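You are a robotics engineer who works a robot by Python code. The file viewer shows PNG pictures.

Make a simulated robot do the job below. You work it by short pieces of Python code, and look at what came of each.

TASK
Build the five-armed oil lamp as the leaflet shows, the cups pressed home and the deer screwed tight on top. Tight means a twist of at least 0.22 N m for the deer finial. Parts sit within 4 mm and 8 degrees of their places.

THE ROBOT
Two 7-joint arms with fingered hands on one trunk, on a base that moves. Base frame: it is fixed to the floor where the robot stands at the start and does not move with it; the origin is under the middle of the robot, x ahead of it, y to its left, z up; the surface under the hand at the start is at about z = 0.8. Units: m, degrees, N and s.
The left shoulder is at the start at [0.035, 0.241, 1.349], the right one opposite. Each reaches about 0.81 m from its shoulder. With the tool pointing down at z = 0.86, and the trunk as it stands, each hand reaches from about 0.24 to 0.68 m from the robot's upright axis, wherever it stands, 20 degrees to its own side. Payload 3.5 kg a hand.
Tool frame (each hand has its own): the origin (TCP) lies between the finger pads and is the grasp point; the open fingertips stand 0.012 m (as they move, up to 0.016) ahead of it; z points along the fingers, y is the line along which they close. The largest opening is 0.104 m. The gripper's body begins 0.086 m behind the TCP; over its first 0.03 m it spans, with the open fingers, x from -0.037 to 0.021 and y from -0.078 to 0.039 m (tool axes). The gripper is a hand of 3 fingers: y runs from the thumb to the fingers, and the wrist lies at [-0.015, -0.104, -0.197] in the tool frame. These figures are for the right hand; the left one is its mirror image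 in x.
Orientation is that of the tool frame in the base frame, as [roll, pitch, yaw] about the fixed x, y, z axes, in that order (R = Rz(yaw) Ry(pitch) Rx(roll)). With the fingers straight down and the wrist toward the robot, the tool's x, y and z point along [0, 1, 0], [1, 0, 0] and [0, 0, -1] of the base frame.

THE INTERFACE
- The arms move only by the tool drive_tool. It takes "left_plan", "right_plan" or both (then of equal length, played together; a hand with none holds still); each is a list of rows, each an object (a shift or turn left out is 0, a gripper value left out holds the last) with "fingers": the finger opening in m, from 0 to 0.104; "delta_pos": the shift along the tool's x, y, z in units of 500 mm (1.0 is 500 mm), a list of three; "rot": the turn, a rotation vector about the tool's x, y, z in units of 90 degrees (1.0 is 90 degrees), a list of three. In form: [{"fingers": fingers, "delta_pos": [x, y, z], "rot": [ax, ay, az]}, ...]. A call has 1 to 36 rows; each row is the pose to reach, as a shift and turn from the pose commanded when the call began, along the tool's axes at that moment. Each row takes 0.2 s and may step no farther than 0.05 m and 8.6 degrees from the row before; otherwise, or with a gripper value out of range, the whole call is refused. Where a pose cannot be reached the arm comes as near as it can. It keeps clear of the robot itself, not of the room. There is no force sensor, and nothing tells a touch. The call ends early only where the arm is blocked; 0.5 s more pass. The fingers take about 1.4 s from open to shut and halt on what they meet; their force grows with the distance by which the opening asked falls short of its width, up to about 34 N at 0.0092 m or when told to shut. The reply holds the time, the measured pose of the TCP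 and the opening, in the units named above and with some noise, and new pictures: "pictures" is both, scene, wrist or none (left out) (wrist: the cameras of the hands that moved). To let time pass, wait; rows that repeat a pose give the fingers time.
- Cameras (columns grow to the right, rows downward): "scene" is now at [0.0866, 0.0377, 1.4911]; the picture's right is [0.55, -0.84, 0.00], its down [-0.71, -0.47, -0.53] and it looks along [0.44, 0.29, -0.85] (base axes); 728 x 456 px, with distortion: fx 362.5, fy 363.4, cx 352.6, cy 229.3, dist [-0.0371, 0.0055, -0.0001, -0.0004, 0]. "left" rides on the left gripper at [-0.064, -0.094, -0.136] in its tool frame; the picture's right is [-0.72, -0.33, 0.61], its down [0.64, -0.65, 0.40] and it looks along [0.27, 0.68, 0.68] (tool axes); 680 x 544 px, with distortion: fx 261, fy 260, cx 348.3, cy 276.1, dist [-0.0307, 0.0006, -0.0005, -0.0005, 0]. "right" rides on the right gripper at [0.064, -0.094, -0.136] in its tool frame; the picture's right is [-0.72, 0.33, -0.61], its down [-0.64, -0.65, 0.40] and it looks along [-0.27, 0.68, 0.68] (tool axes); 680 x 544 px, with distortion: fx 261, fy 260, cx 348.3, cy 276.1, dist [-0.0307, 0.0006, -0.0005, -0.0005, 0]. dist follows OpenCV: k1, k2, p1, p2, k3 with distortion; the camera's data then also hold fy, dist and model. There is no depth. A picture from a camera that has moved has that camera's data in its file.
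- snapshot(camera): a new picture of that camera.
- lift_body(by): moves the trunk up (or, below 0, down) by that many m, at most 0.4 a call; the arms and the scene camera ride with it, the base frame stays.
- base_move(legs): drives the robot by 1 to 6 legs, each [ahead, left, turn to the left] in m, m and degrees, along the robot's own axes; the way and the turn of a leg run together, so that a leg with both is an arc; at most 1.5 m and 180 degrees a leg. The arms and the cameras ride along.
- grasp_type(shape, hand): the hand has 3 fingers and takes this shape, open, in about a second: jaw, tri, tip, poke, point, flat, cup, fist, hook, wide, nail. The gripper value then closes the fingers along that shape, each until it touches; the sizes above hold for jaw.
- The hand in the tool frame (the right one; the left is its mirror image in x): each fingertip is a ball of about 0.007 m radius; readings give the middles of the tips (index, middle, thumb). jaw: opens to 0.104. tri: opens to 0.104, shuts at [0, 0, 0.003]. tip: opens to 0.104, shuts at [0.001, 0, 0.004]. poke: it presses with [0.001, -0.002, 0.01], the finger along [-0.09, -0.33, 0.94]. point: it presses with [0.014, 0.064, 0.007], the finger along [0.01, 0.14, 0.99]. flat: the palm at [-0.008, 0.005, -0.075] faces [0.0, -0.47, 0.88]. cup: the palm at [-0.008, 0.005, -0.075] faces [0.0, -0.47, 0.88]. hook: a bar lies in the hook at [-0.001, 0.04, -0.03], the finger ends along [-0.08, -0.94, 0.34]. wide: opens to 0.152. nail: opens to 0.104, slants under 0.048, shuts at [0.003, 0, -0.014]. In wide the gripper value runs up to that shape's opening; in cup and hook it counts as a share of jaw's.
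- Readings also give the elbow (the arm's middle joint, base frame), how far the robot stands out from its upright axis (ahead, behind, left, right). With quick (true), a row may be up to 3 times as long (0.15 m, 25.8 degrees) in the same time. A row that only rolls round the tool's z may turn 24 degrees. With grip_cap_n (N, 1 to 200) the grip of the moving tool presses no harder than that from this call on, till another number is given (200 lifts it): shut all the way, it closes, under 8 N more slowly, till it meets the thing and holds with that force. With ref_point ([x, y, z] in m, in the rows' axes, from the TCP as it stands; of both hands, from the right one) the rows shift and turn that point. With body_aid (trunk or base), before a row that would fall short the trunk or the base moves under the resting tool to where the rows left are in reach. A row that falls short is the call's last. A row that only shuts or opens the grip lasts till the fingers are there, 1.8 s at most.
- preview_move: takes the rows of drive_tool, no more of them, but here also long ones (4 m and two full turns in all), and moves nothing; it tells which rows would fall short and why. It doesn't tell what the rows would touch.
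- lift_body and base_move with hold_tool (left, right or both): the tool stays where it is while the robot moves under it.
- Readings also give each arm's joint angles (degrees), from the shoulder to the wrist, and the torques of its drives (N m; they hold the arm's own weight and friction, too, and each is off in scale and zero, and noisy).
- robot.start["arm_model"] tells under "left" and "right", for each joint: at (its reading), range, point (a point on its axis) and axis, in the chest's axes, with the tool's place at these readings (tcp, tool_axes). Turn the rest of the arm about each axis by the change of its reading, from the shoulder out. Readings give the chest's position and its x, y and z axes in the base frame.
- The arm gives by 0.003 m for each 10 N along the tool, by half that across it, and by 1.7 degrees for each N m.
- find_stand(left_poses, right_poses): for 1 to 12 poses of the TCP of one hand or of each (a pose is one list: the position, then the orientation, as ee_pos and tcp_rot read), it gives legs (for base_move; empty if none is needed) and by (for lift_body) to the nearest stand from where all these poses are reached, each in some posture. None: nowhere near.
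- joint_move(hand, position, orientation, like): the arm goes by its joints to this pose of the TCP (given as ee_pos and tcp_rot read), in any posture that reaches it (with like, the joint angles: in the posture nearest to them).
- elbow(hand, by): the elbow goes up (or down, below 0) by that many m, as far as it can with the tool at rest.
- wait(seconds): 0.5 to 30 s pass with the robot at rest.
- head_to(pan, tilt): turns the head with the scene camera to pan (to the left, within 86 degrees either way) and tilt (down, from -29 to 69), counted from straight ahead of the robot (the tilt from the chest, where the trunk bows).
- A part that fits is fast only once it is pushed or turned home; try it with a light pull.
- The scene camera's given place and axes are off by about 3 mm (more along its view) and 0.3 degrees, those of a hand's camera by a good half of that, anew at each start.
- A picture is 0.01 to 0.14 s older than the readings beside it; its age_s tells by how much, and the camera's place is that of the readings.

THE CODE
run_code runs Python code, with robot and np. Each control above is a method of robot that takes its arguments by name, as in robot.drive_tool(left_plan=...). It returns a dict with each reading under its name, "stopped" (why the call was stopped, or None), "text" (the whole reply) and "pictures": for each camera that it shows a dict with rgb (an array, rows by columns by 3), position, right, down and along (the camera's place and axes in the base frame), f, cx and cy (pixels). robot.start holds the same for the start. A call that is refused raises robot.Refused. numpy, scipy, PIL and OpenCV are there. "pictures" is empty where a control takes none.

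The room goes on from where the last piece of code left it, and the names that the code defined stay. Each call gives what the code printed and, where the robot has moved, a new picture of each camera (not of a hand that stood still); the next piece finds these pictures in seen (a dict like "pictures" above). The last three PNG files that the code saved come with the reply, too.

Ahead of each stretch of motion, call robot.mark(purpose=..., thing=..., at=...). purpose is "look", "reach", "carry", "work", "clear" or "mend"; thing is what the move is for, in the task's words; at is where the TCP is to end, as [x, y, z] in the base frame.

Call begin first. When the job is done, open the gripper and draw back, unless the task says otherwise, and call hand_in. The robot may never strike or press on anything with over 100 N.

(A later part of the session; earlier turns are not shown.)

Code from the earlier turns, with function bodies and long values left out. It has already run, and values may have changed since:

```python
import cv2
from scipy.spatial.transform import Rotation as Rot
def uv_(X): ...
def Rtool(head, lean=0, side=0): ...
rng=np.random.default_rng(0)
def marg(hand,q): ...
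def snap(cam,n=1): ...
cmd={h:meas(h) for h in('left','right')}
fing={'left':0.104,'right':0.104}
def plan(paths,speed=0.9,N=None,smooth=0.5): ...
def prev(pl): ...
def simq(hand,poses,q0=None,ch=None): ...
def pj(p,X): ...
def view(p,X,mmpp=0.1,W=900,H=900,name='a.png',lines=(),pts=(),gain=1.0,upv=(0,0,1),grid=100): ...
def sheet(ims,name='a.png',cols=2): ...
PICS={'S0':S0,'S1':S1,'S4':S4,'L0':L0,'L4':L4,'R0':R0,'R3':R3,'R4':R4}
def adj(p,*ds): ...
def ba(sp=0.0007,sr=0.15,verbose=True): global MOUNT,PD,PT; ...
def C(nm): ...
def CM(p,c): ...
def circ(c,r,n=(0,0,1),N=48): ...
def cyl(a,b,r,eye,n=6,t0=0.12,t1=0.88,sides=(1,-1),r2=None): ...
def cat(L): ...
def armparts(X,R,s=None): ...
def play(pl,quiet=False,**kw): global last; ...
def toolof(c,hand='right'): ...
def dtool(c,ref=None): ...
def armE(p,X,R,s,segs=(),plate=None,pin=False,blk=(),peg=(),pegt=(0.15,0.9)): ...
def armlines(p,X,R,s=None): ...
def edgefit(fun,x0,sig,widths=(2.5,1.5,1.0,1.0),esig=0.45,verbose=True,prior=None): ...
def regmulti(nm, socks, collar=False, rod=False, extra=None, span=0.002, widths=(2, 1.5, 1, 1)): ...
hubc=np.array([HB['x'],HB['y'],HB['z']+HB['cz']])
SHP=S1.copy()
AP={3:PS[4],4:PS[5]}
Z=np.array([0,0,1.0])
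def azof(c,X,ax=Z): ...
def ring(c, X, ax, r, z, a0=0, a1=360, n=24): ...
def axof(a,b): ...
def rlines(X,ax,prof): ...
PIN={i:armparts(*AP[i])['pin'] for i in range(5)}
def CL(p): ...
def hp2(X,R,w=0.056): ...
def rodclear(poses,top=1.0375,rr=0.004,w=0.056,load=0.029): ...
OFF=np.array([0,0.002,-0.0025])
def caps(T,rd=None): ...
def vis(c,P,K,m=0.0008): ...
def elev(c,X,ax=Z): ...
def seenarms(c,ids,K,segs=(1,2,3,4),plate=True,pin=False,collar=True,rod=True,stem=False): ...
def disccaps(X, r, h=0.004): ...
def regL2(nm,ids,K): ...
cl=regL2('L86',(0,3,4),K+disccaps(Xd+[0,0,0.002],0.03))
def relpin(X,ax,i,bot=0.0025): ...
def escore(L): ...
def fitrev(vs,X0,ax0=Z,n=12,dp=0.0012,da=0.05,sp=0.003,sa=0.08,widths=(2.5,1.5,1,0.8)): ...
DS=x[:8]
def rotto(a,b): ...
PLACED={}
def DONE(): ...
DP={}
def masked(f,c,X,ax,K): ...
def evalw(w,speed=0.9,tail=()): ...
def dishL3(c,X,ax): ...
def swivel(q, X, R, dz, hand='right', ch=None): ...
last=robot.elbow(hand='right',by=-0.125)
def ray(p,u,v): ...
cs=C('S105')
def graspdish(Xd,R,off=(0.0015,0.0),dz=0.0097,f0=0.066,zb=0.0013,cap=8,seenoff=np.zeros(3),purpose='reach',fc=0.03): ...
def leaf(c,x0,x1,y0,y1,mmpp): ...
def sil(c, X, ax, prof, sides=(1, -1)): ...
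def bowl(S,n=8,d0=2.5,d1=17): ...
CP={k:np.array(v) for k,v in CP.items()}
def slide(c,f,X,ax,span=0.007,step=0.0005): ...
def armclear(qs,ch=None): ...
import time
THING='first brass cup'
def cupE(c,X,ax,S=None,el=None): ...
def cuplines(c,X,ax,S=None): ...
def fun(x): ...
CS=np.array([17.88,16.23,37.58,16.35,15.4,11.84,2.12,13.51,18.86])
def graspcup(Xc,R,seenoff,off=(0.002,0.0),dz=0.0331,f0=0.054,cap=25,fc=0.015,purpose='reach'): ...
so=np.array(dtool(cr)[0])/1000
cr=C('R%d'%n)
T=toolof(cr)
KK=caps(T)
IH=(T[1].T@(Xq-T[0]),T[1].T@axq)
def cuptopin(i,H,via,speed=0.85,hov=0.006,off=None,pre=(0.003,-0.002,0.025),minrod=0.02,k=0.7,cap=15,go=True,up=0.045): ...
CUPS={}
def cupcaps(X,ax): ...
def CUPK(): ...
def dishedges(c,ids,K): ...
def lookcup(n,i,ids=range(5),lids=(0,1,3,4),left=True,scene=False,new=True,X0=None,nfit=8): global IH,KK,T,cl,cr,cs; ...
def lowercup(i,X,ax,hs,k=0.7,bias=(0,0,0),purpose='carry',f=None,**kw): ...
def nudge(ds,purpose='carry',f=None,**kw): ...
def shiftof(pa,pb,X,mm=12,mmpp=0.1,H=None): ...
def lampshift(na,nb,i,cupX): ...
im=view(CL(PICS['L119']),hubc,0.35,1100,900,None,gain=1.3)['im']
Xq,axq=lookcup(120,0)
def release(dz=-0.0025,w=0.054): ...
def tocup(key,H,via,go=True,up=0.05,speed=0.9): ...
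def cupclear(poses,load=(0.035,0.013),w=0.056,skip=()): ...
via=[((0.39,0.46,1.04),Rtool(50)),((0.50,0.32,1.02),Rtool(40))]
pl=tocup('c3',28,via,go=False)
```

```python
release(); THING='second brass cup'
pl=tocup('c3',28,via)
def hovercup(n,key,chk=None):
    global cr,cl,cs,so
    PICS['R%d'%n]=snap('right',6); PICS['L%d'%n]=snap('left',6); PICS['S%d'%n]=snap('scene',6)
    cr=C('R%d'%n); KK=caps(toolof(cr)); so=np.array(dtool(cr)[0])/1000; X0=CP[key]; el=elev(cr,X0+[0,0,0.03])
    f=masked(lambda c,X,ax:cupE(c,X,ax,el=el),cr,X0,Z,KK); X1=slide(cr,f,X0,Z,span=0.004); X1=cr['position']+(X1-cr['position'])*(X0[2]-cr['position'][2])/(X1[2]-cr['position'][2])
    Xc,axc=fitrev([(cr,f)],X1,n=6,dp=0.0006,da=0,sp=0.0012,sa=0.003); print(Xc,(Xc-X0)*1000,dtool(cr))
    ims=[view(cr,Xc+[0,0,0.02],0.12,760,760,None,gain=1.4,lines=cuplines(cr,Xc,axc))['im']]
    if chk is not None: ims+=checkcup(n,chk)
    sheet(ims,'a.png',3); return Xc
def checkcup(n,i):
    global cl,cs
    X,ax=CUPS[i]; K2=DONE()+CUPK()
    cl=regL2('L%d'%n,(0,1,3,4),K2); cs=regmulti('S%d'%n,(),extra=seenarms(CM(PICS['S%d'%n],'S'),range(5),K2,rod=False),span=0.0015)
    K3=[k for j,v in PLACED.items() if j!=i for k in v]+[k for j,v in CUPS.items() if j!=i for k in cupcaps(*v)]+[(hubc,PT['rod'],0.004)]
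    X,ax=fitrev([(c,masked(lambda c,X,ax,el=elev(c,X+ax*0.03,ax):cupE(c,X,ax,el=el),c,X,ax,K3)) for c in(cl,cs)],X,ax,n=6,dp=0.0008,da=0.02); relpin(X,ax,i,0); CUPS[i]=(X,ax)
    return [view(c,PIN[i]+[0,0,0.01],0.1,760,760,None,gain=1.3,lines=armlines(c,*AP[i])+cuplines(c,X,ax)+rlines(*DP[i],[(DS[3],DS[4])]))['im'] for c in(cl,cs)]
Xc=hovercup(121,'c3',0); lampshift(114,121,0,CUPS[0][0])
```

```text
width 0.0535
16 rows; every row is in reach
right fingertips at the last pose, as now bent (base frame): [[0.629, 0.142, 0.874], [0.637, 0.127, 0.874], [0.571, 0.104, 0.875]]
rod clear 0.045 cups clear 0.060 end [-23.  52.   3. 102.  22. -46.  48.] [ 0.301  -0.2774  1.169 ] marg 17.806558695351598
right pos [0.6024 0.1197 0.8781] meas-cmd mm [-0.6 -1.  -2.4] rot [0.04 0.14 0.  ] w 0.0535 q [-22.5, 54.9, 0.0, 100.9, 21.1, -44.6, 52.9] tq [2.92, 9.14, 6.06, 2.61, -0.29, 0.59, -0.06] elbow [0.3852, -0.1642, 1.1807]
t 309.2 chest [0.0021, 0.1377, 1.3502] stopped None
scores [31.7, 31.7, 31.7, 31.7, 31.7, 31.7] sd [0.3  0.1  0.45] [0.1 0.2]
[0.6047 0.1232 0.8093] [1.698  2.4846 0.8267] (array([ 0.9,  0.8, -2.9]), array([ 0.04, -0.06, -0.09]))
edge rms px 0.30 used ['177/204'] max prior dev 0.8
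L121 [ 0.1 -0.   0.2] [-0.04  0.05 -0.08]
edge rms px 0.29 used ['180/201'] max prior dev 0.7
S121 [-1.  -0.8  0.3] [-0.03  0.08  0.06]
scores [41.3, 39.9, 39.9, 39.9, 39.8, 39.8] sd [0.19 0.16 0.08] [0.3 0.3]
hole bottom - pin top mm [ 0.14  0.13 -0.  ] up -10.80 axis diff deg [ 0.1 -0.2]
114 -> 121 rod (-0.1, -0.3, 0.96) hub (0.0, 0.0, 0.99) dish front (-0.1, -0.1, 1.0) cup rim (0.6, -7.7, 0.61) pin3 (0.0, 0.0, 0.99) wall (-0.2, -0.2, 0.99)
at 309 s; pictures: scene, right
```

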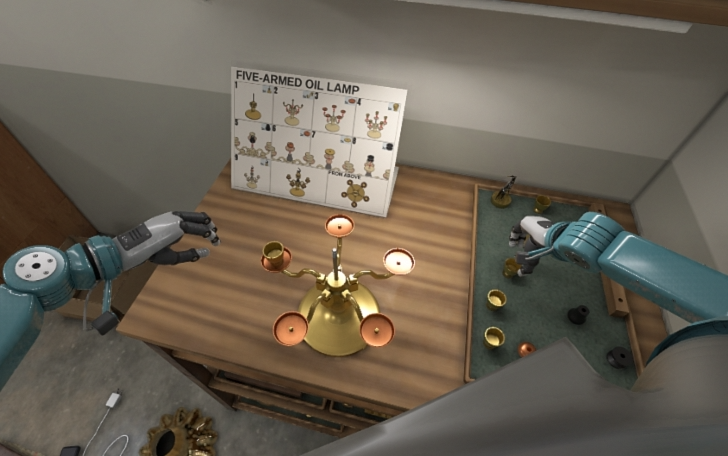

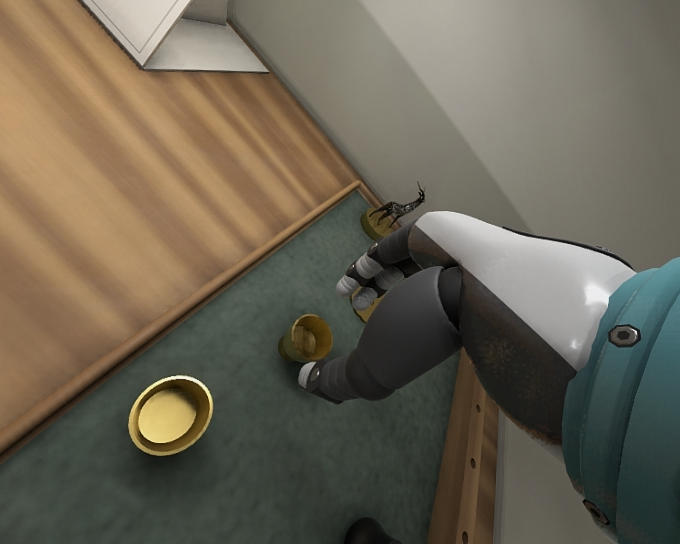

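```python
def heldcup(n,Xc):
    global cr,T,IH
    PICS['R%d'%n]=snap('right',6); cr=C('R%d'%n); T=toolof(cr); KK=caps(T); print(dtool(cr))
    Xq,axq=fitrev([(cr,masked(lambda c,X,ax:cupE(c,X,ax,el=52),cr,Xc,Z,KK))],Xc,n=8,dp=0.001,da=0.02,sp=0.002,sa=0.05); print(Xq,(Xq-Xc)*1000,np.degrees(axq[:2]))
    IH=(T[1].T@(Xq-T[0]),T[1].T@axq); print('in hand',(IH[0]*1000).round(1),np.degrees(IH[1][:2]).round(1))
    sheet([view(cr,Xq+[0,0,0.025],0.1,800,700,None,gain=1.6,lines=l)['im'] for l in(cuplines(cr,Xq,axq),())],'a.png',2)
graspcup(Xc,Rtool(28),so,off=(0.0022,0.0003),cap=20)
heldcup(122,Xc)
via=[((0.52,0.145,0.95),Rtool(45)),((0.435,0.21,1.015),Rtool(68)),((0.34,0.268,1.03),Rtool(98)),((0.25,0.32,1.03),Rtool(108))]
pl=cuptopin(4,103,via,go=False,pre=(0.002,-0.006,0.028),hov=0.005); print(cupclear(pl['right'][:-2],w=0.03)); print(np.array([p[0] for p in pl['right']]).round(3))
```

```text
right pos [0.6005 0.1252 0.842 ] meas-cmd mm [-2.5  0.7 -3.3] rot [-0.05  0.09 -0.  ] w 0.026 q [-17.7, 50.2, -4.4, 94.3, 17.7, -41.3, 51.2] tq [3.17, 9.21, 5.8, 2.55, -0.19, 0.68, -0.07] elbow [0.376, -0.1504, 1.1569]
t 311.6 chest [0.0022, 0.1378, 1.3502] stopped None
[[0.0056, 0.0172, 0.0028], [-0.0108, 0.0203, 0.0035], [-0.0003, -0.02, 0.0023]] [-0.0746 -0.7257  0.9647]
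(array([-1.5,  0.5, -2.6]), array([0.03, 0.06, 0.03]))
scores [22.1, 21.1, 20.7, 20.7, 18.8, 14.6, 13.8, 10.8] sd [0.8  0.26 1.25] [0.5 0.4]
[0.6033 0.1222 0.8093] [-1.3985 -0.9971 -0.0214] [ 1.2872 -1.5743]
in hand [-3.3  0.3 33.4] [-1.9  0.4]
18 rows; every row is in reach
right fingertips at the last pose, as now bent (base frame): [[0.192, 0.407, 0.99], [0.208, 0.414, 0.99], [0.207, 0.372, 0.991]]
rod clear 0.047 arm clear 0.128 end [ 26.  23. -55. 125.  22. -82.  18.] [ 0.3654 -0.0552  1.0933] marg 3.248532072843517
0.02811795420995257
[[0.602 0.125 0.855]
 [0.597 0.126 0.881]
 [0.572 0.132 0.912]
 [0.54  0.141 0.936]
 [0.51  0.154 0.958]
 [0.483 0.173 0.978]
 [0.458 0.193 0.997]
 [0.433 0.211 1.012]
 [0.41  0.225 1.019]
 [0.388 0.239 1.022]
 [0.366 0.252 1.026]
 [0.339 0.269 1.029]
 [0.304 0.289 1.03 ]
 [0.269 0.31  1.03 ]
 [0.239 0.338 1.028]
 [0.216 0.37  1.021]
 [0.206 0.387 1.004]
 [0.203 0.392 0.996]]
at 312 s; pictures: scene, right, a.png
```

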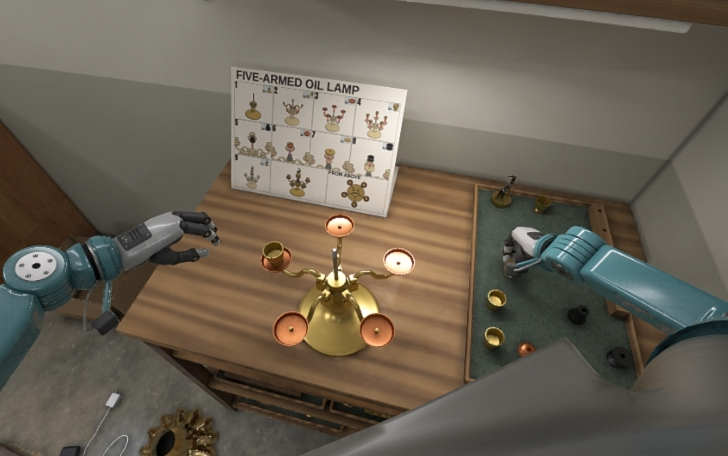

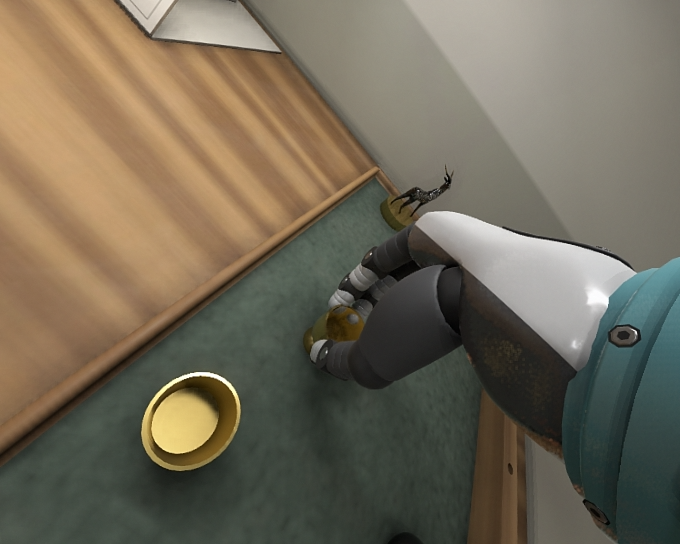

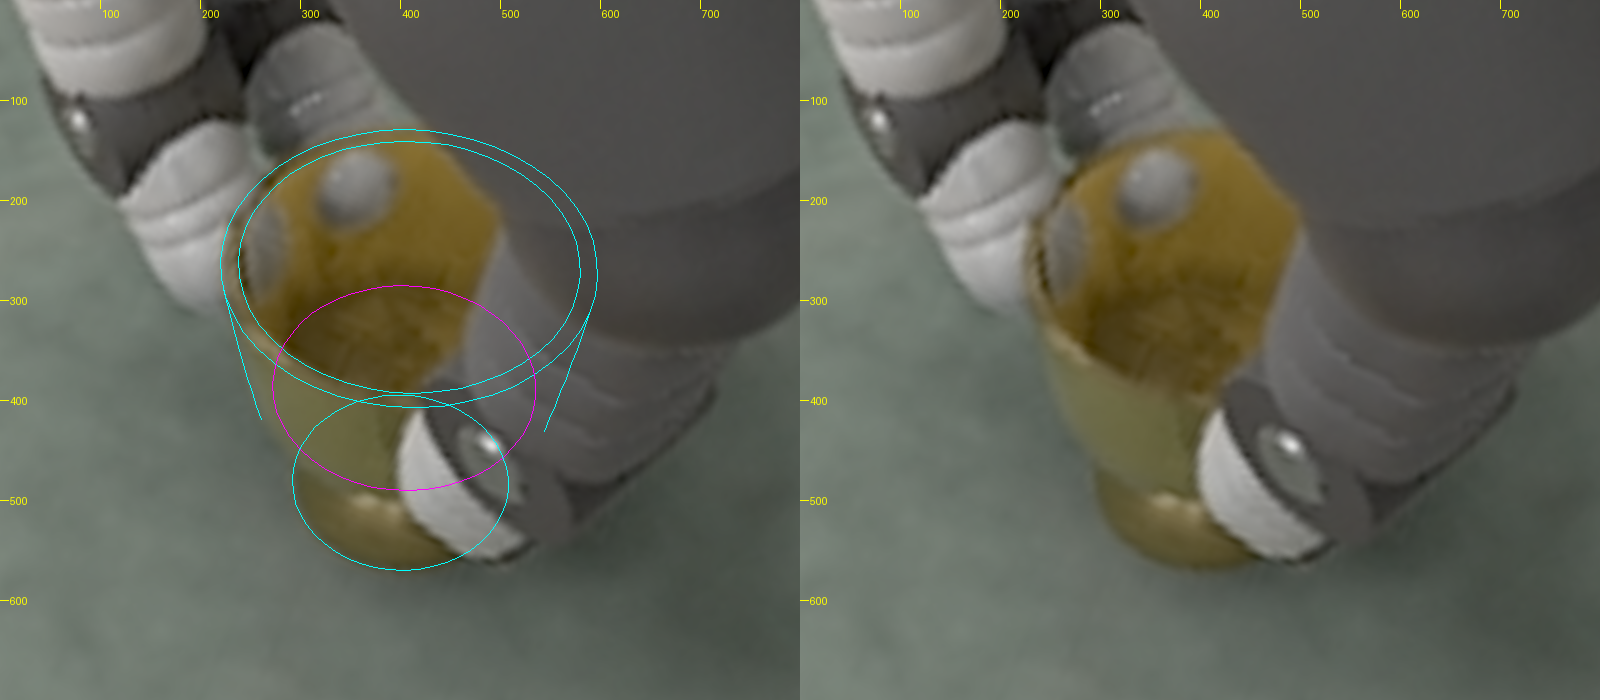

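```python
qq=simq('right',pl['right']); print(np.array([q[0] for q in qq]).round(0))
for hs,pts in [((48,75,106,114),((0.52,0.145,0.95),(0.445,0.22,1.01),(0.35,0.28,1.025),(0.255,0.33,1.025))),((50,80,112,116),((0.53,0.15,0.95),(0.45,0.225,1.01),(0.35,0.285,1.022),(0.255,0.335,1.022)))]:
    via=[(p,Rtool(h)) for p,h in zip(pts,hs)]
    pl=cuptopin(4,104,via,go=False,pre=(0.002,-0.006,0.026),hov=0.005); print(cupclear(pl['right'][:-2],w=0.03))
```

```text
[[-19.  52.  -3.  96.  19. -43.  51.]
 [-22.  55.  -0. 102.  21. -45.  52.]
 [-29.  59.   4. 111.  23. -47.  53.]
 [-36.  62.   8. 120.  24. -47.  52.]
 [-40.  65.  11. 126.  26. -48.  50.]
 [-40.  69.  11. 131.  28. -49.  49.]
 [-37.  74.   8. 136.  30. -49.  48.]
 [-27.  78.  -1. 138.  33. -49.  47.]
 [-14.  77. -12. 140.  36. -51.  40.]
 [ -5.  73. -19. 140.  40. -54.  31.]
 [  2.  68. -24. 141.  44. -58.  23.]
 [  9.  62. -30. 141.  46. -63.  17.]
 [ 15.  53. -36. 141.  44. -70.  14.]
 [ 20.  45. -41. 140.  41. -76.  14.]
 [ 24.  36. -47. 137.  35. -82.  15.]
 [ 27.  27. -52. 132.  27. -85.  17.]
 [ 27.  24. -54. 127.  23. -83.  18.]
 [ 26.  23. -55. 125.  22. -82.  18.]]
19 rows; every row is in reach
right fingertips at the last pose, as now bent (base frame): [[0.192, 0.407, 0.99], [0.208, 0.414, 0.99], [0.207, 0.373, 0.991]]
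rod clear 0.035 arm clear 0.128 end [ 26.  23. -55. 125.  23. -82.  17.] [ 0.3657 -0.0556  1.0935] marg 8.725355733563077
0.025985971164480662
19 rows; every row is in reach
right fingertips at the last pose, as now bent (base frame): [[0.192, 0.407, 0.99], [0.208, 0.414, 0.99], [0.207, 0.373, 0.991]]
rod clear 0.033 arm clear 0.127 end [ 26.  23. -54. 125.  22. -82.  16.] [ 0.3635 -0.0555  1.0921] marg 10.913346811378489
0.02574809883845737
at 312 s; pictures: scene
```

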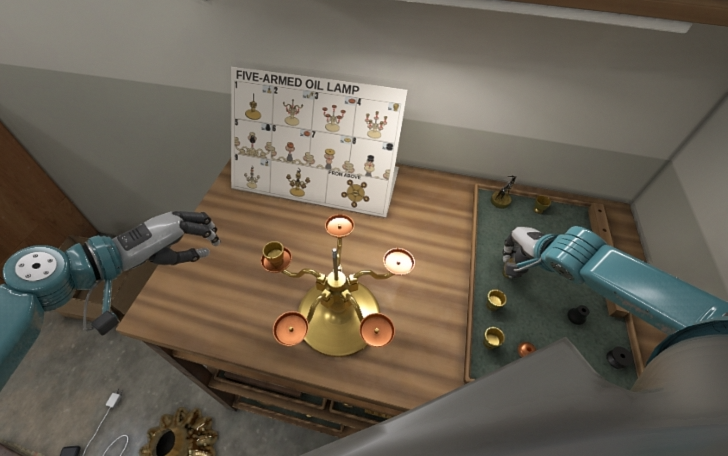

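```python
qq=simq('right',pl['right']); print(max(q[0][1] for q in qq),min(uv_(q[2])[1] for q in qq))
assert max(q[0][1] for q in qq)<80 and min(uv_(q[2])[1] for q in qq)>-0.315
pl=cuptopin(4,104,via,pre=(0.002,-0.006,0.026),hov=0.005,cap=20)
Xq,axq=lookcup(123,4,scene=True)
```

```text
84.1391660538781 -0.3125741440814483
Traceback (most recent call last):
  File "code248", line 2, in <module>
    assert max(q[0][1] for q in qq)<80 and min(uv_(q[2])[1] for q in qq)>-0.315
           ^^^^^^^^^^^^^^^^^^^^^^^^^^^^^^^^^^^^^^^^^^^^^^^^^^^^^^^^^^^^^^^^^^^^
AssertionError
at 312 s; pictures: none, as the robot has not moved
```

```python
def cupway(i,H,via,hov=0.005,pre=(0.002,-0.006,0.026),k=0.7,up=0.045):
    Rp=Rtool(H); a=armparts(*AP[i]); a0=Rp@IH[1]; Rp=rotto(a0,(k*a['ax']+(1-k)*a0)/np.linalg.norm(k*a['ax']+(1-k)*a0))@Rp
    Xp=a['pin']+a['ax']*hov-Rp@IH[0]-OFF; X,R=cmd['right']
    return [(X+[0,0,up],R)]+[(np.array(a),b) for a,b in via]+[(Xp+pre,Rp),(Xp,Rp)]
def score(w,load=True,skipend=2):
    p=plan({'right':w},speed=0.85)['right']; qq=simq('right',p)
    return dict(n=len(p),marg=round(min(marg('right',q[0]) for q in qq),1),q2=round(max(q[0][1] for q in qq)),v=round(min(uv_(q[2])[1] for q in qq),3),rod=round(rodclear(p,w=0.03,load=0.02),3),cups=round(cupclear(p[:-skipend],w=0.03),3),end=qq[-1][0].round(0))
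opts=[((38,55,88,106),((0.55,0.18,0.95),(0.47,0.27,1.012),(0.37,0.30,1.022),(0.26,0.335,1.022))),
((38,60,98,112),((0.55,0.18,0.95),(0.47,0.27,1.012),(0.365,0.295,1.02),(0.255,0.335,1.02))),
((40,65,105,116),((0.55,0.18,0.95),(0.465,0.265,1.012),(0.355,0.292,1.02),(0.255,0.335,1.02))),
((36,55,100,116),((0.55,0.19,0.95),(0.47,0.275,1.012),(0.355,0.292,1.02),(0.255,0.335,1.02)))]
for hs,pts in opts:
    print(score(cupway(4,104,[(p,Rtool(h)) for p,h in zip(pts,hs)])))
```

```text
{'n': 18, 'marg': np.float64(8.4), 'q2': 61, 'v': np.float64(-0.286), 'rod': np.float64(0.018), 'cups': np.float64(0.024), 'end': array([ 26.,  23., -55., 125.,  23., -82.,  17.])}
{'n': 19, 'marg': np.float64(9.9), 'q2': 62, 'v': np.float64(-0.286), 'rod': np.float64(0.02), 'cups': np.float64(0.022), 'end': array([ 26.,  23., -55., 125.,  23., -82.,  17.])}
{'n': 19, 'marg': np.float64(10.9), 'q2': 64, 'v': np.float64(-0.288), 'rod': np.float64(0.025), 'cups': np.float64(0.023), 'end': array([ 26.,  23., -55., 125.,  23., -82.,  17.])}
{'n': 20, 'marg': np.float64(10.1), 'q2': 59, 'v': np.float64(-0.283), 'rod': np.float64(0.024), 'cups': np.float64(0.022), 'end': array([ 26.,  23., -55., 125.,  22., -82.,  16.])}
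at 312 s; pictures: none, as the robot has not moved
```

```python
hs,pts=opts[2]; via=[(p,Rtool(h)) for p,h in zip(pts,hs)]
pl=cuptopin(4,104,via,pre=(0.002,-0.006,0.026),hov=0.005,cap=20)
Xq,axq=lookcup(123,4,scene=True)
```

```text
19 rows; every row is in reach
right fingertips at the last pose, as now bent (base frame): [[0.192, 0.407, 0.99], [0.208, 0.414, 0.99], [0.207, 0.373, 0.991]]
rod clear 0.025 arm clear 0.128 end [ 26.  23. -55. 125.  23. -82.  17.] [ 0.3657 -0.0556  1.0935] marg 10.926335921937238
right pos [0.2015 0.3912 0.9925] meas-cmd mm [-1.7 -0.6 -3.1] rot [-0.24 -0.22 -0.05] w 0.0234 q [25.8, 22.4, -55.3, 124.8, 21.7, -81.8, 16.5] tq [6.75, 0.22, 4.5, 4.11, -0.02, 0.9, -0.12] elbow [0.3619, 0.0652, 1.095]
t 315.9 chest [0.0028, 0.1395, 1.3511] stopped None
[[0.0072, 0.0169, 0.0037], [-0.0108, 0.0203, 0.0035], [-0.0011, -0.0197, 0.0031]]
edge rms px 0.30 used ['186/234'] max prior dev 2.4
R123 [-0.2 -2.1  1. ] [ 0.   -0.29  0.14]
seen-cmd (array([-3.3,  2.5, -2.8]), array([-0.32,  0.03,  0.07]))
edge rms px 0.27 used ['159/182'] max prior dev 0.6
L123 [-0.2  0.1  0. ] [-0.02  0.06  0.  ]
edge rms px 0.27 used ['12/14'] max prior dev 0.1
S123 [ 0.2  0.  -0.1] [-0.01  0.01  0.  ]
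scores [27.5, 26.3, 26.3, 26.2, 26.2, 26.2, 25.7, 21.4] sd [0.24 0.21 0.13] [0.4 0.4]
hole bottom - pin top mm [-3.32  1.03 -0.14] up 2.88 axis diff deg [2.2 1.1]
in hand [-3.5  1.  35.4] [-3.   0.7]
at 316 s; pictures: scene, right, a.png
```

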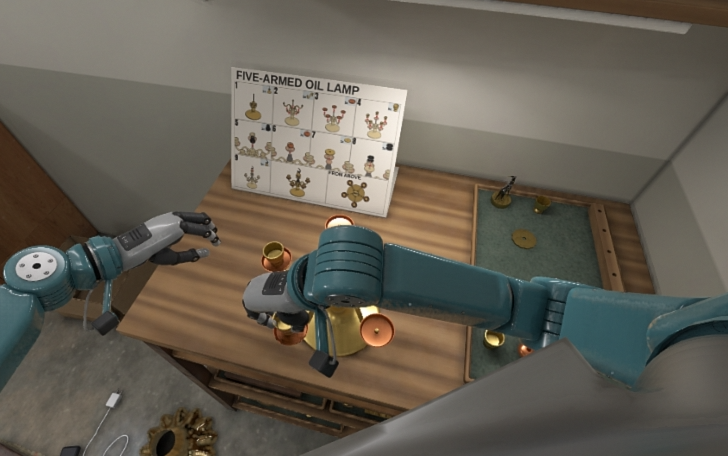

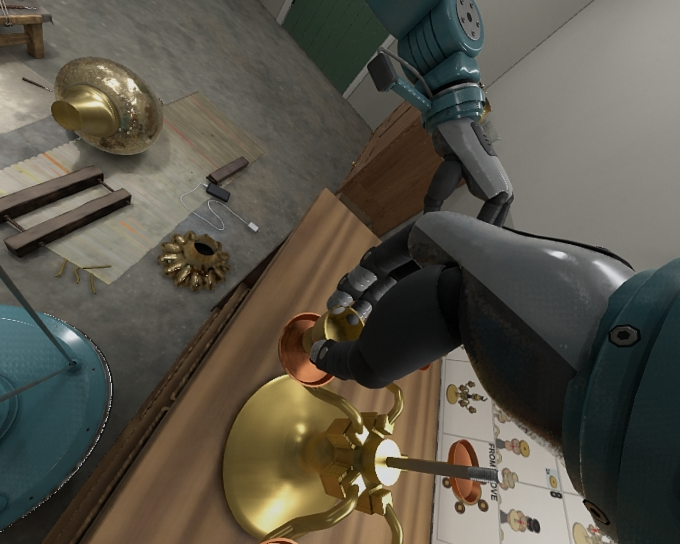

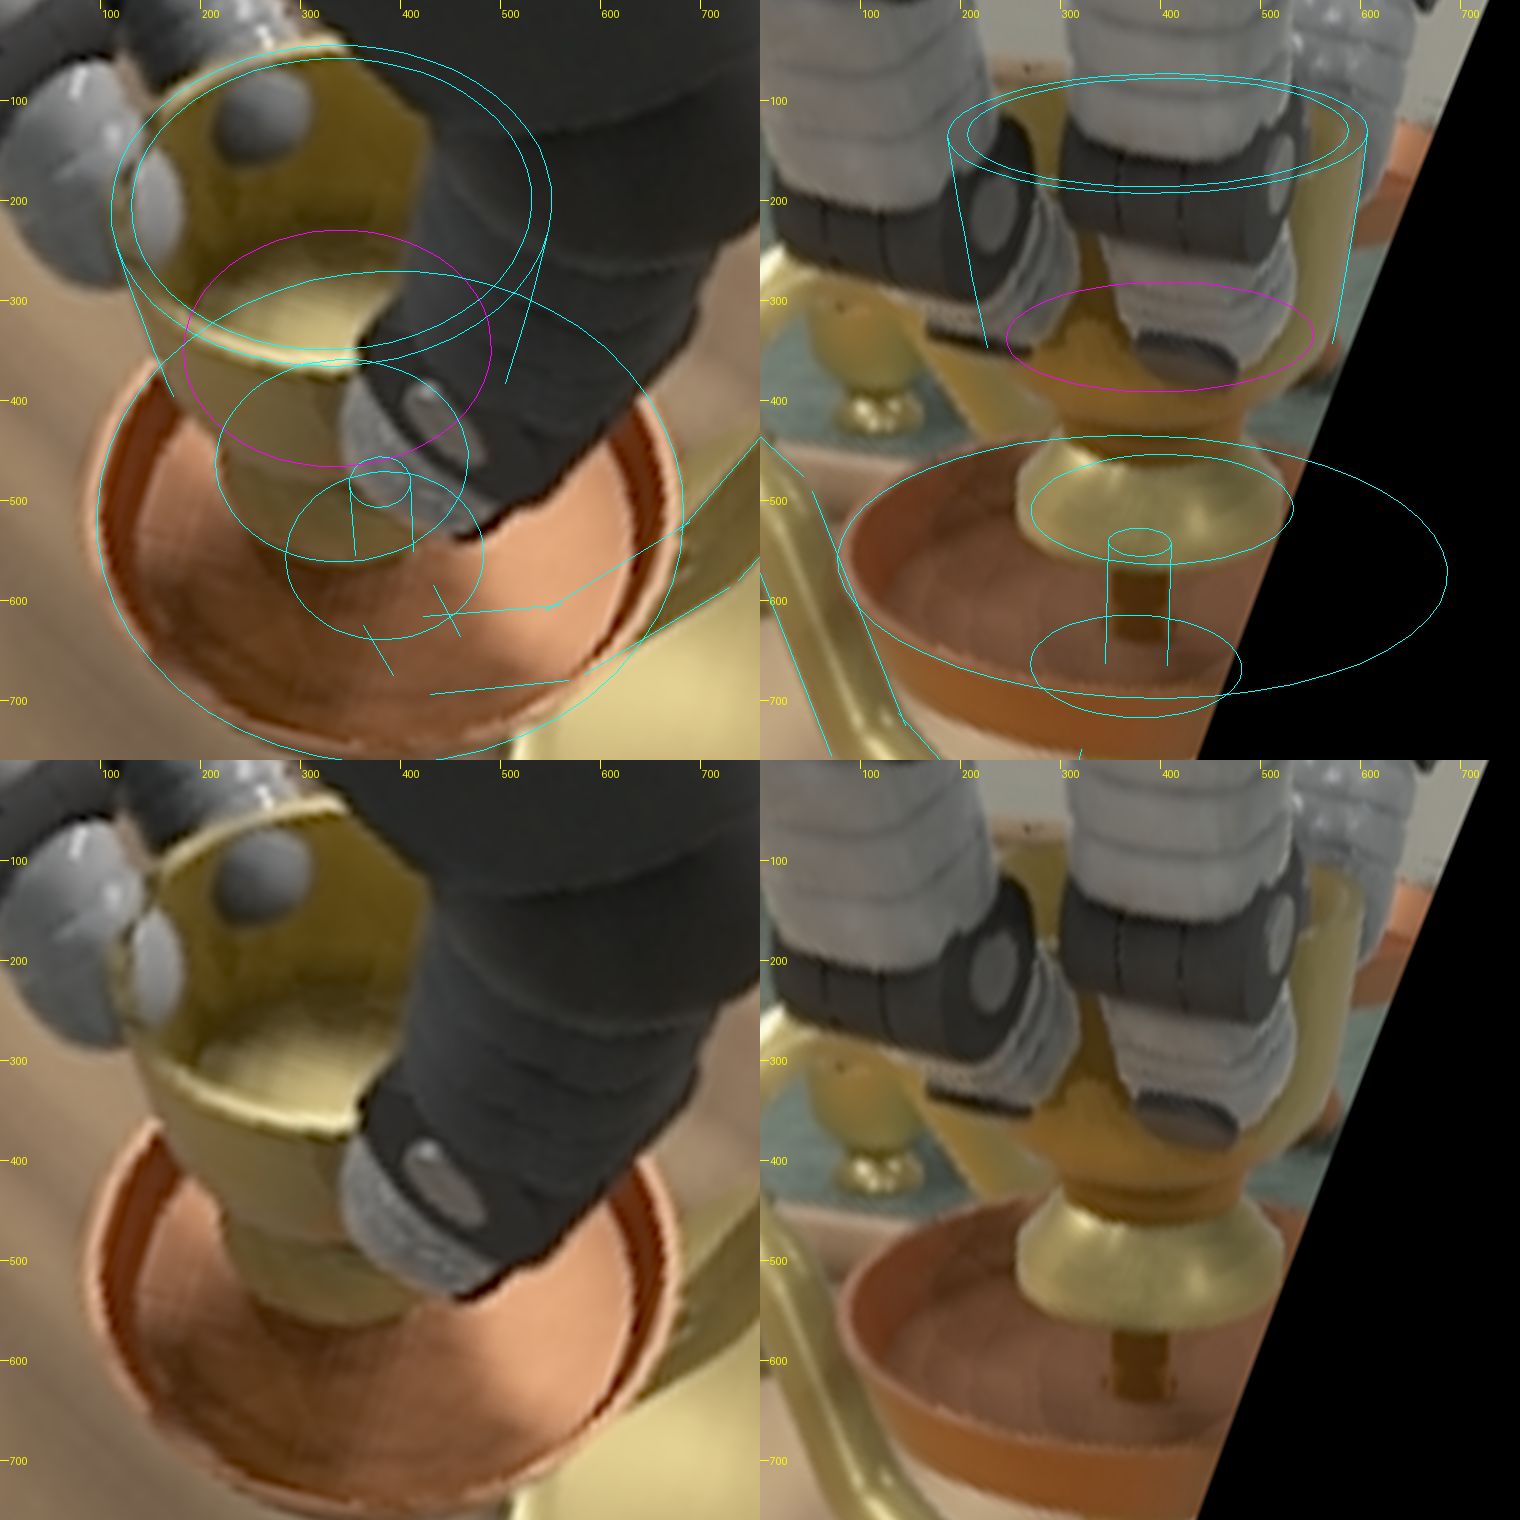

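```python
ims=[]
for nm,at in(('L114',PIN[0]+[0,0,0.012]),('L123',PIN[4]+[0,0,0.012])):
    c=CL(PICS[nm]); print(nm,elev(c,at),np.degrees(np.arctan2(*azof(c,at)[[1,0]])),np.linalg.norm(c['position']-at))
    ims.append(view(c,at,0.045,900,900,None,gain=1.3,grid=50)['im'])
sheet(ims,'a.png',2)
print(DS, SHP)
```

```text
L114 20.349878664149934 163.40901143556306 0.25075590853621726
L123 21.7702628945069 128.82125377521191 0.23465545539175592
[ 3.3892 24.0352 26.9    28.15    7.2    24.6793 -0.3963  1.7209] [ 0.0845  0.0049  0.0815 -0.0077  0.0646 -0.0165  0.047  -0.0088  0.0324  0.0139  0.0178  0.0185  0.0019  0.01    0.0856  0.0158  0.0042  0.0099  0.0029
  0.0128  0.0038  0.0201  0.0065  0.0107]
at 316 s; pictures: a.png
```

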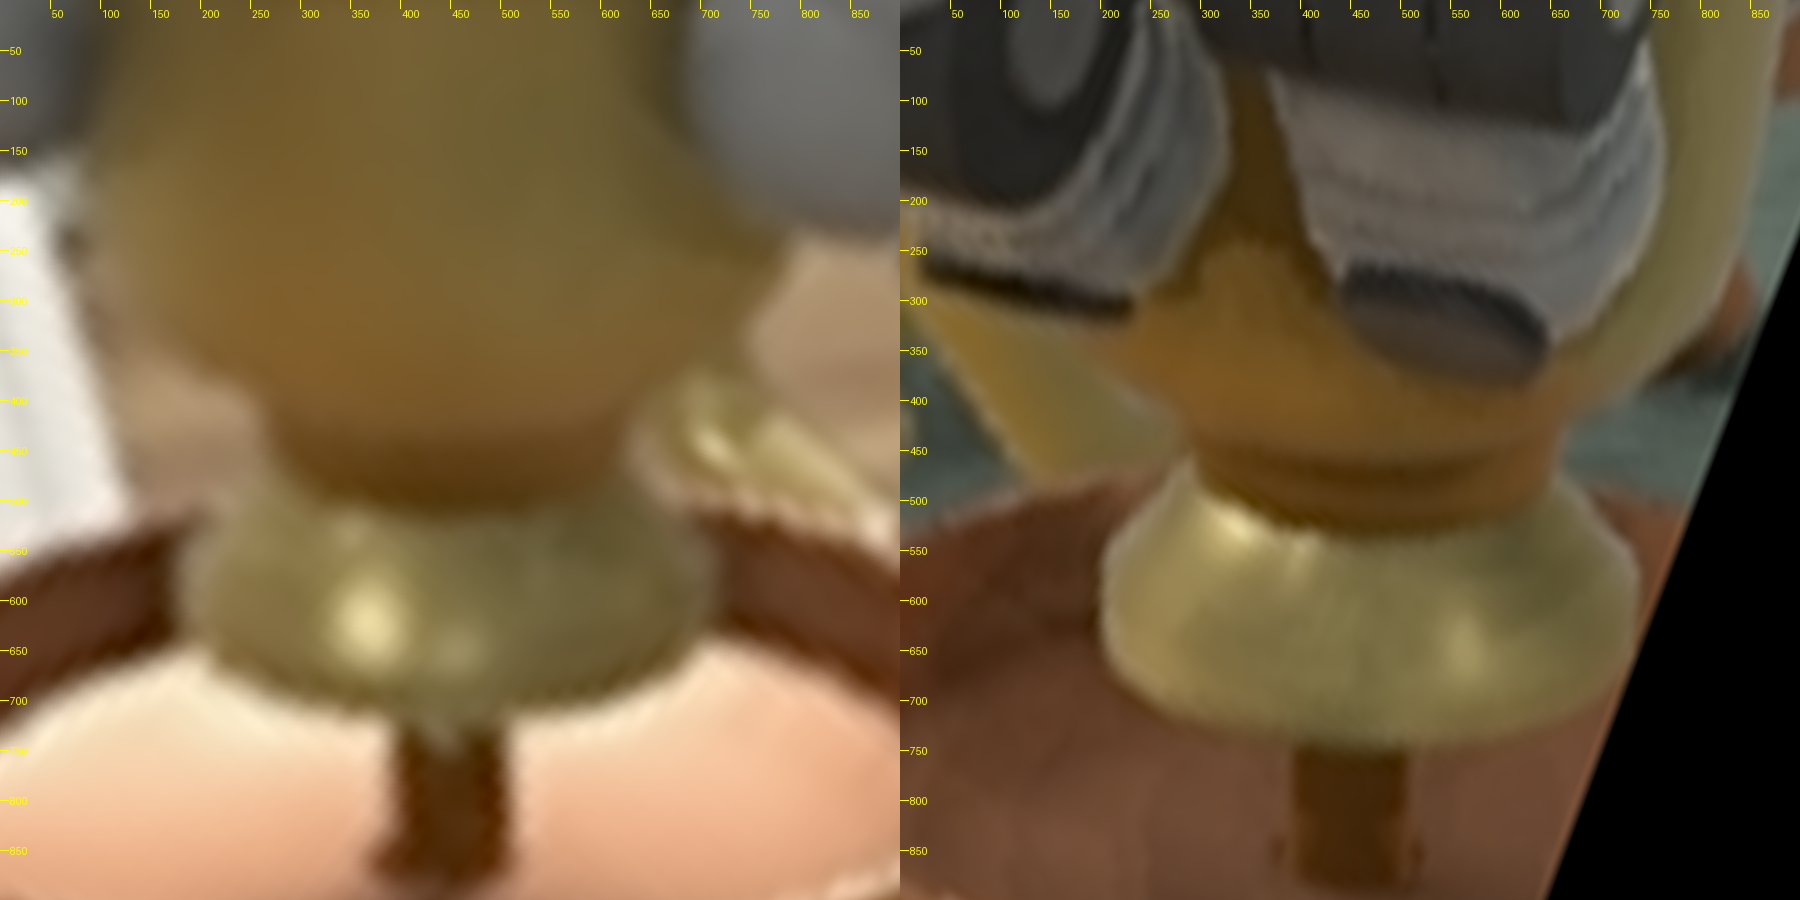

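```python
FS=np.array([12.0,2.6,5.2,11.4,6.5,8.8,9.9])
def footE(c,X,ax,F=None):
    F=FS if F is None else F; s=(F[5]-F[3])/(F[6]-F[4])
    return cat([sil(c,X,ax,[(F[0],z,0) for z in np.linspace(F[1],F[2],4)]),sil(c,X,ax,[(F[3]+s*(z-F[4]),z,s) for z in np.linspace(F[4],F[6],5)])])
def cupE(c,X,ax,S=None,el=None):
    S=CS if S is None else S; el=elev(c,X+ax*0.03,ax) if el is None else el
    L=[ring(c,X,ax,S[0],S[2],n=40),ring(c,X,ax,S[1],S[2],n=30) if el>25 else ring(c,X,ax,S[1],S[2],120,240,10)]
    if el<62: L.append(sil(c,X,ax,bowl(S,8,4,17)))
    if el<60: L.append(ring(c,X,ax,S[5],S[6],-80 if el<42 else -60,80 if el<42 else 60,24))
    if el>42: a=45 if el<52 else 75; L.append(ring(c,X,ax,S[7],S[8],180-a,180+a,18))
    if el<30: L.append(footE(c,X,ax))
    return cat(L)
def cuplines(c,X,ax,S=None):
    S=CS if S is None else S; p=sil(c,X,ax,bowl(S,10,0,19))[0]; L=[circ(X+ax*S[2]/1000,S[0]/1000,ax),circ(X+ax*S[2]/1000,S[1]/1000,ax),circ(X+ax*S[6]/1000,S[5]/1000,ax),p[:10],p[10:]]
    if elev(c,X+ax*0.03,ax)<30: q=footE(c,X,ax)[0]; L+=[q[:4],q[4:8],q[8:13],q[13:]]
    else: L.append((circ(X+ax*S[8]/1000,S[7]/1000,ax),(255,0,255)))
    return L
def armtilt(i,a,b):
    X,R=AP[i]; return X,R@Rot.from_rotvec([0,a,b]).as_matrix()
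def joint(n,i,X,ax,cr0,cl0,nfit=5,wl=1.0,pinvis=True,extraK=(),KK_=None,dishL=True,verbose=True):
    KK_=caps(toolof(cr0)) if KK_ is None else KK_; rodK=[(hubc,PT['rod'],0.004)]
    Kc=cupcaps(X,ax); Ko=[k for j,v in PLACED.items() if j!=i for k in v]+[k for j,v in CUPS.items() if j!=i for k in cupcaps(*v)]+list(extraK)
    others=[j for j in range(5) if j!=i]; Kall=KK_+Kc+Ko+PLACED[i]
    eR=seenarms(cr0,others,Kall); eRd=dishedges(cr0,others,KK_+Kc+CUPK()); eL=seenarms(cl0,[j for j in(0,1,3,4) if j!=i],Kall)
    A0=armparts(*AP[i]); D0=A0['plate']+A0['ax']*0.0046
    def own(c,A,Xd,ad,Xc,ac,el,side):
        L=[armE(c,*A,SHP,segs=(0,1,2,3,4))]
        L.append(ring(c,Xd,ad,DS[3],DS[4],n=56) if not side else cat([ring(c,Xd,ad,DS[3],DS[4],-85,85,20),ring(c,Xd,ad,DS[3],DS[4],110,250,16)]))
        a=armparts(*A); L.append(cyl(a['plate']+a['ax']*0.0046,a['pin'],0.0027,c['position'],8,0.15,0.85))
        L.append(cupE(c,Xc,ac,el=el)); return L
    M=[]
    for c,side in((cr0,False),(cl0,True)):
        el=elev(c,X+ax*0.03,ax); L=own(c,AP[i],D0,A0['ax'],X,ax,el,side); H,W=c['rgb'].shape[:2]; ms=[]
        foot=disccaps(X+ax*0.0035,0.012,0.0015)
        for (P_,T_),K_ in zip(L,(Kall+rodK,KK_+Kc+Ko+rodK,KK_+foot+Kc[:1]+Ko+rodK,KK_+Ko+rodK)):
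            u=pj(c,P_); ms.append(vis(c,P_,K_,m=0.0005)&(u[:,0]>4)&(u[:,0]<W-5)&(u[:,1]>4)&(u[:,1]<H-5))
        if not side or not pinvis: ms[2][:]=False
        if side and not dishL: ms[1][:]=False
        M.append((el,side,ms))
    a0=ax[:2]/ax[2]
    def unpack(x):
        A=armtilt(i,x[17],x[18]); a=armparts(*A); d0=a['ax'][:2]/a['ax'][2]
        return X+x[:3],axof(*(a0+x[3:5])),adj(cr0,x[5:11]),adj(cl0,x[11:17]),A,a['plate']+a['ax']*0.0046+x[19:22],axof(*(d0+x[22:24]))
    def fun(x):
        Xc,ac,c1,c2,A,Xd,ad=unpack(x); o=[]
        for c,(el,side,ms),ex in((c1,M[0],list(eR(c1))+list(eRd(c1))),(c2,M[1],list(eL(c2)))):
            L=[(P_[m],T_[m]) for (P_,T_),m in zip(own(c,A,Xd,ad,Xc,ac,el,side),ms)]; o.append((c,*cat(L+ex)))
        return o
    sig=np.r_[[0.003]*3,[0.06]*2,[0.0015]*3,[np.radians(0.15)]*3,[0.0005]*3,[np.radians(0.08)]*3,[np.radians(0.35)]*2,0.0004,0.0004,0.0004,0.015,0.015]
    res=[]
    for k in range(nfit):
        x0=np.zeros(24)
        if k: x0[:3]=rng.normal(0,0.0007,3); x0[3:5]=rng.normal(0,0.015,2)
        x,sd=edgefit(fun,x0,sig,widths=(2,1.2,0.8,0.8),prior=np.zeros(24),verbose=False); res.append((escore(fun(x)),x,sd))
    res.sort(key=lambda t:-t[0]); s,x,sd=res[0]; Xc,ac,c1,c2,A,Xd,ad=unpack(x); a=armparts(*A)
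    for s_,x_,_ in res[:4]:
        u=unpack(x_); a_=armparts(*u[4]); d=u[0]-a_['pin']; h=d@a_['ax']; print('score %.2f'%s_,'cup-pin',(1000*(d-h*a_['ax']))[:2].round(2),'up %.2f'%(h*1000),'tilt',np.degrees(u[1]-a_['ax'])[:2].round(1),'pin moved',(1000*(a_['pin']-A0['pin'])).round(2),'dish',(1000*x_[19:22]).round(2))
    print('sd',(sd[:3]*1000).round(2),'camR',(x[5:8]*1000).round(1),np.degrees(x[8:11]).round(2))
    at=PIN[i]+[0,0,0.014]
    sheet([view(c,at,0.085,760,760,None,gain=1.4,lines=armlines(c,*A)+cuplines(c,Xc,ac)+rlines(Xd,ad,[(DS[3],DS[4])]))['im'] for c in (c1,c2)]+[view(c,at,0.085,760,760,None,gain=1.4)['im'] for c in (c1,c2)],'a.png',2)
    return Xc-(a['pin']-A0['pin'])*[1,1,0],ac,c1,c2
t0=time.time(); Xj,axj,c1_,c2_=joint(123,4,Xq+[0.0008,0.0005,0],axq,cr,cl); print(time.time()-t0)
```

```text
score 33.80 cup-pin [-2.47  1.95] up 1.74 tilt [ 1.3 -0.9] pin moved [-0.01 -0.17  0.01] dish [-0.6   0.3   0.43]
score 33.42 cup-pin [-2.45  1.73] up 1.81 tilt [1.6 0.7] pin moved [ 0.01 -0.24  0.09] dish [-0.58  0.39  0.45]
score 33.41 cup-pin [-2.68  1.4 ] up 1.92 tilt [1.2 1.1] pin moved [ 0.05 -0.11  0.2 ] dish [-0.67  0.25  0.39]
score 33.38 cup-pin [-2.41  1.72] up 1.83 tilt [1.7 0.7] pin moved [-0.   -0.24  0.05] dish [-0.58  0.4   0.41]
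sd [0.17 0.19 0.13] camR [0.4 0.5 0.1] [ 0.06 -0.08  0.01]
125.8124668598175
at 316 s; pictures: a.png
```

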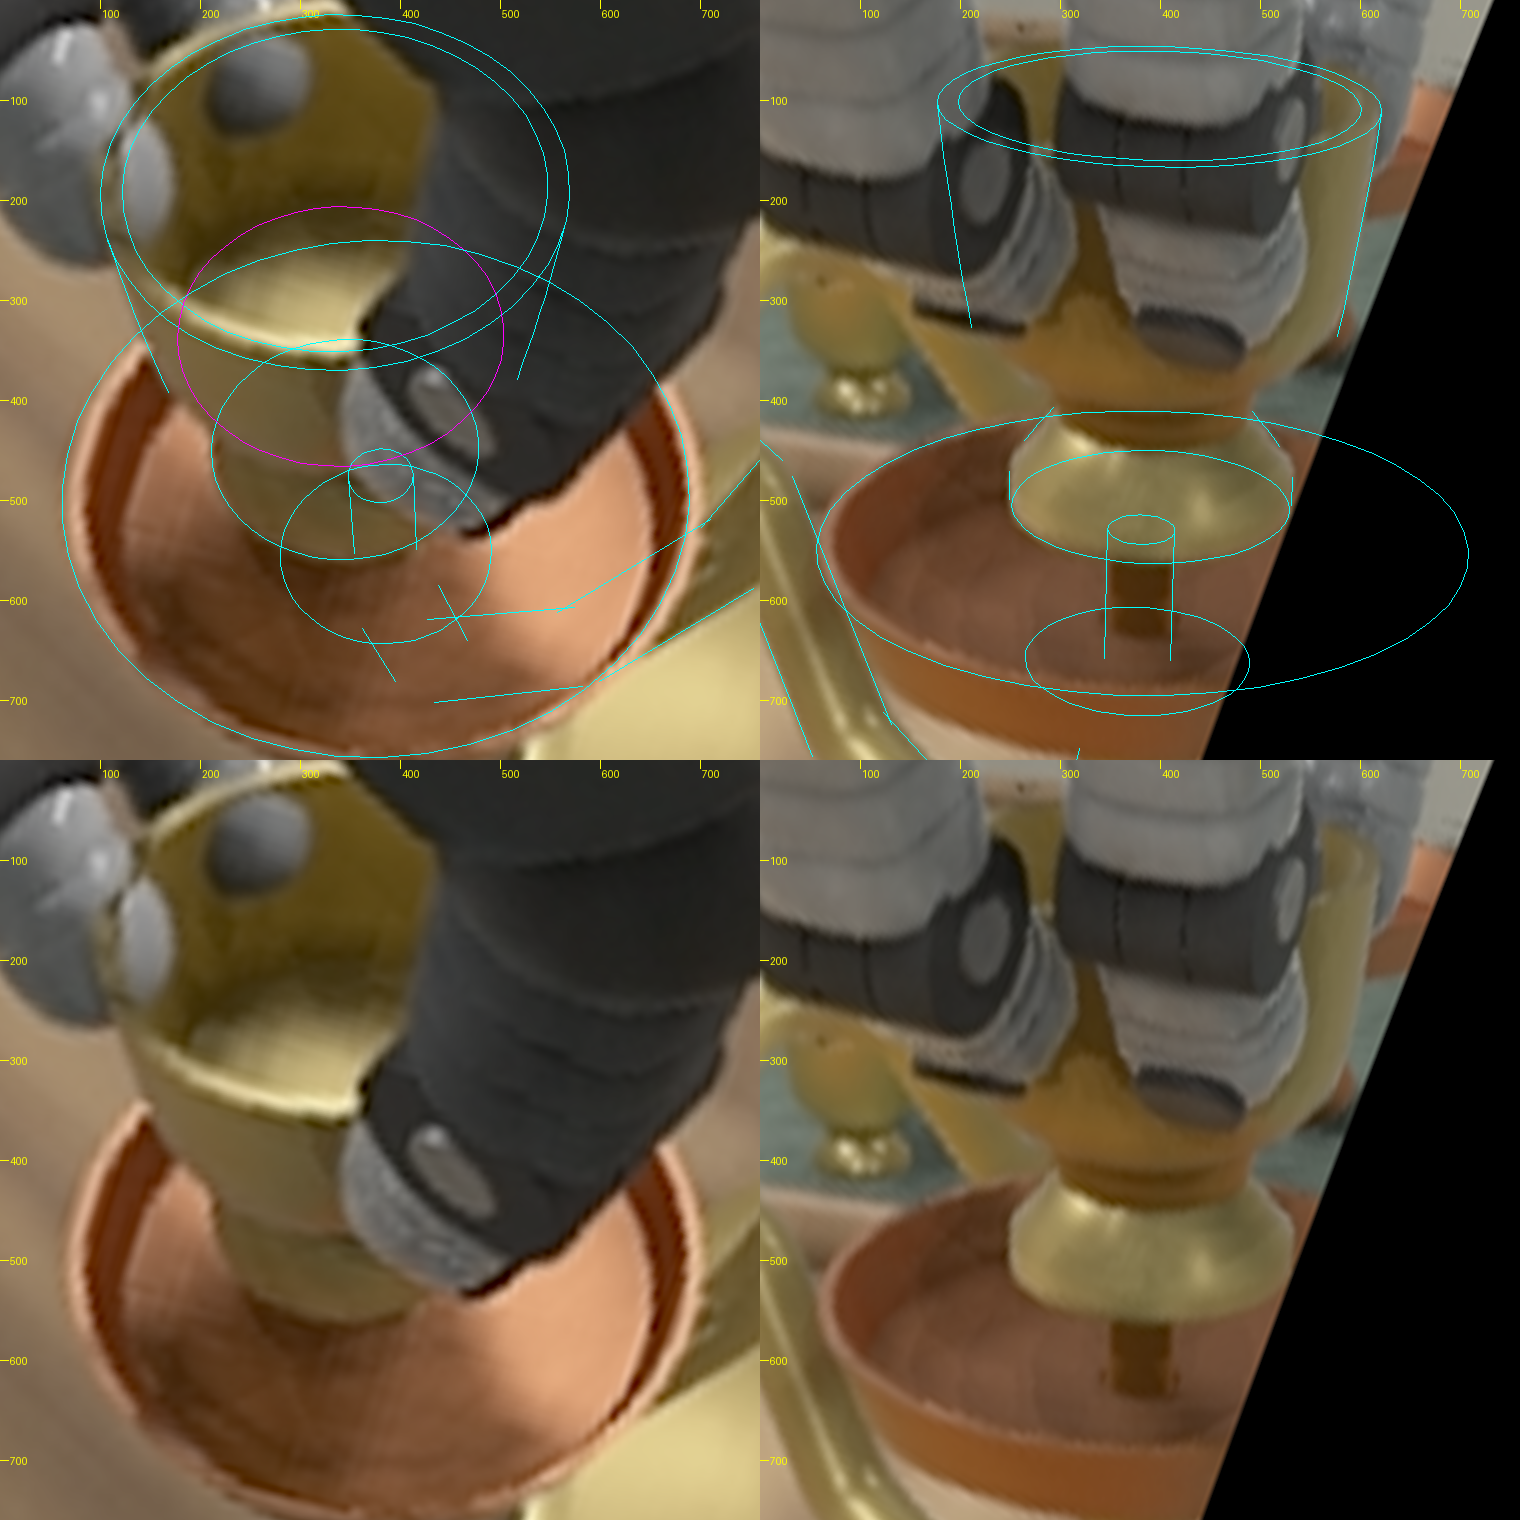

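```python
a=armparts(*AP[4]); Xq=a['pin']+a['ax']*0.0018+[-0.00245,0.00175,0]; axq=a['ax']+np.radians([1.5,0.3,0]); axq/=np.linalg.norm(axq)
T=toolof(c1_); IH=(T[1].T@(Xq-T[0]),T[1].T@axq); print(IH)
rfree=last
lowercup(4,Xq,axq,[1.2,-0.8,-2.8,-4.6])
def look2(n,i,nfit=2,**kw):
    global cr,cl,T,IH,KK
    PICS['R%d'%n]=snap('right',6); PICS['L%d'%n]=snap('left',8); PICS['S%d'%n]=snap('scene',6)
    cr=CM(PICS['R%d'%n],'R'); T=toolof(cr); K1=caps(T)+cupcaps(T[0]+T[1]@IH[0],T[1]@IH[1])+CUPK(); K2=K1+DONE()
    e1=seenarms(cr,range(5),K2); e2=dishedges(cr,[j for j in range(5) if j!=i],K1)
    cr=regmulti('R%d'%n,(),extra=lambda c:list(e1(c))+list(e2(c))); T=toolof(cr); KK=caps(T); X=T[0]+T[1]@IH[0]; ax=T[1]@IH[1]; ax=ax/np.linalg.norm(ax)
    cl=regL2('L%d'%n,(0,1,3,4),KK+cupcaps(X,ax)+DONE()+CUPK()); print('by hand:',end=' '); relpin(X,ax,i,0)
    K3=KK+[k for j,v in PLACED.items() if j!=i for k in v]+CUPK()+[(hubc,PT['rod'],0.004)]
    X,ax=fitrev([(c,masked(lambda c,X,ax,el=elev(c,X+ax*0.03,ax):cupE(c,X,ax,el=el),c,X,ax,K3)) for c in (cr,cl)],X,ax,n=6,dp=0.001,da=0.02); relpin(X,ax,i,0)
    X,ax,cr,cl=joint(n,i,X,ax,cr,cl,nfit=nfit,**kw); T=toolof(cr); IH=(T[1].T@(X-T[0]),T[1].T@ax); print('seen-cmd',dtool(cr),'in hand',(IH[0]*1000).round(1),np.degrees(IH[1][:2]).round(1))
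    return X,ax
Xq,axq=look2(124,4)
```

```text
(array([-0.0042,  0.0015,  0.0362]), array([-0.0362,  0.0017, -0.9993]))
right pos [0.2038 0.3905 0.9875] meas-cmd mm [-1.3  0.6 -1.7] rot [0.25 0.07 0.07] w 0.0239 q [25.0, 23.3, -55.7, 124.8, 20.4, -80.3, 16.1] tq [6.54, -0.06, 4.12, 3.52, -0.15, 0.64, -0.11] elbow [0.3616, 0.0624, 1.0936]
t 317.1 chest [0.0028, 0.1393, 1.3511] stopped None
force [-0.6627 -0.0787  1.6549] [[0.0072, 0.0169, 0.0037], [-0.0108, 0.0203, 0.0035], [-0.0011, -0.0197, 0.0031]]
edge rms px 0.30 used ['171/209'] max prior dev 2.1
R124 [ 0.3 -1.3  2.4] [-0.11 -0.25  0.15]
edge rms px 0.25 used ['152/169'] max prior dev 0.6
L124 [ 0.2 -0.4  0.2] [-0.05  0.01  0.05]
by hand: hole bottom - pin top mm [1.44 0.62 0.05] up -4.95 axis diff deg [ 0.5 -0.3]
scores [29.8, 29.8, 29.7, 29.7, 22.2, 12.8] sd [0.15 0.15 0.07] [0.3 0.3]
hole bottom - pin top mm [ 1.04 -0.08  0.04] up -3.91 axis diff deg [ 0.6 -0.5]
score 34.03 cup-pin [ 1.28 -0.05] up -3.94 tilt [ 0.6 -0.5] pin moved [-0.01 -0.17  0.01] dish [-0.85  0.45  0.62]
score 33.75 cup-pin [1. 0.] up -4.02 tilt [ 0.6 -1.8] pin moved [-0.01  0.12 -0.08] dish [-0.17 -0.1   0.64]
sd [0.2  0.21 0.14] camR [-0.1  0.2  0.4] [-0.03 -0.   -0.05]
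seen-cmd (array([-1.2,  3.1, -3.7]), array([-0.03,  0.08,  0.02])) in hand [-3.6  0.9 34.7] [-2.2 -0.2]
at 317 s; pictures: scene, right, a.png
```

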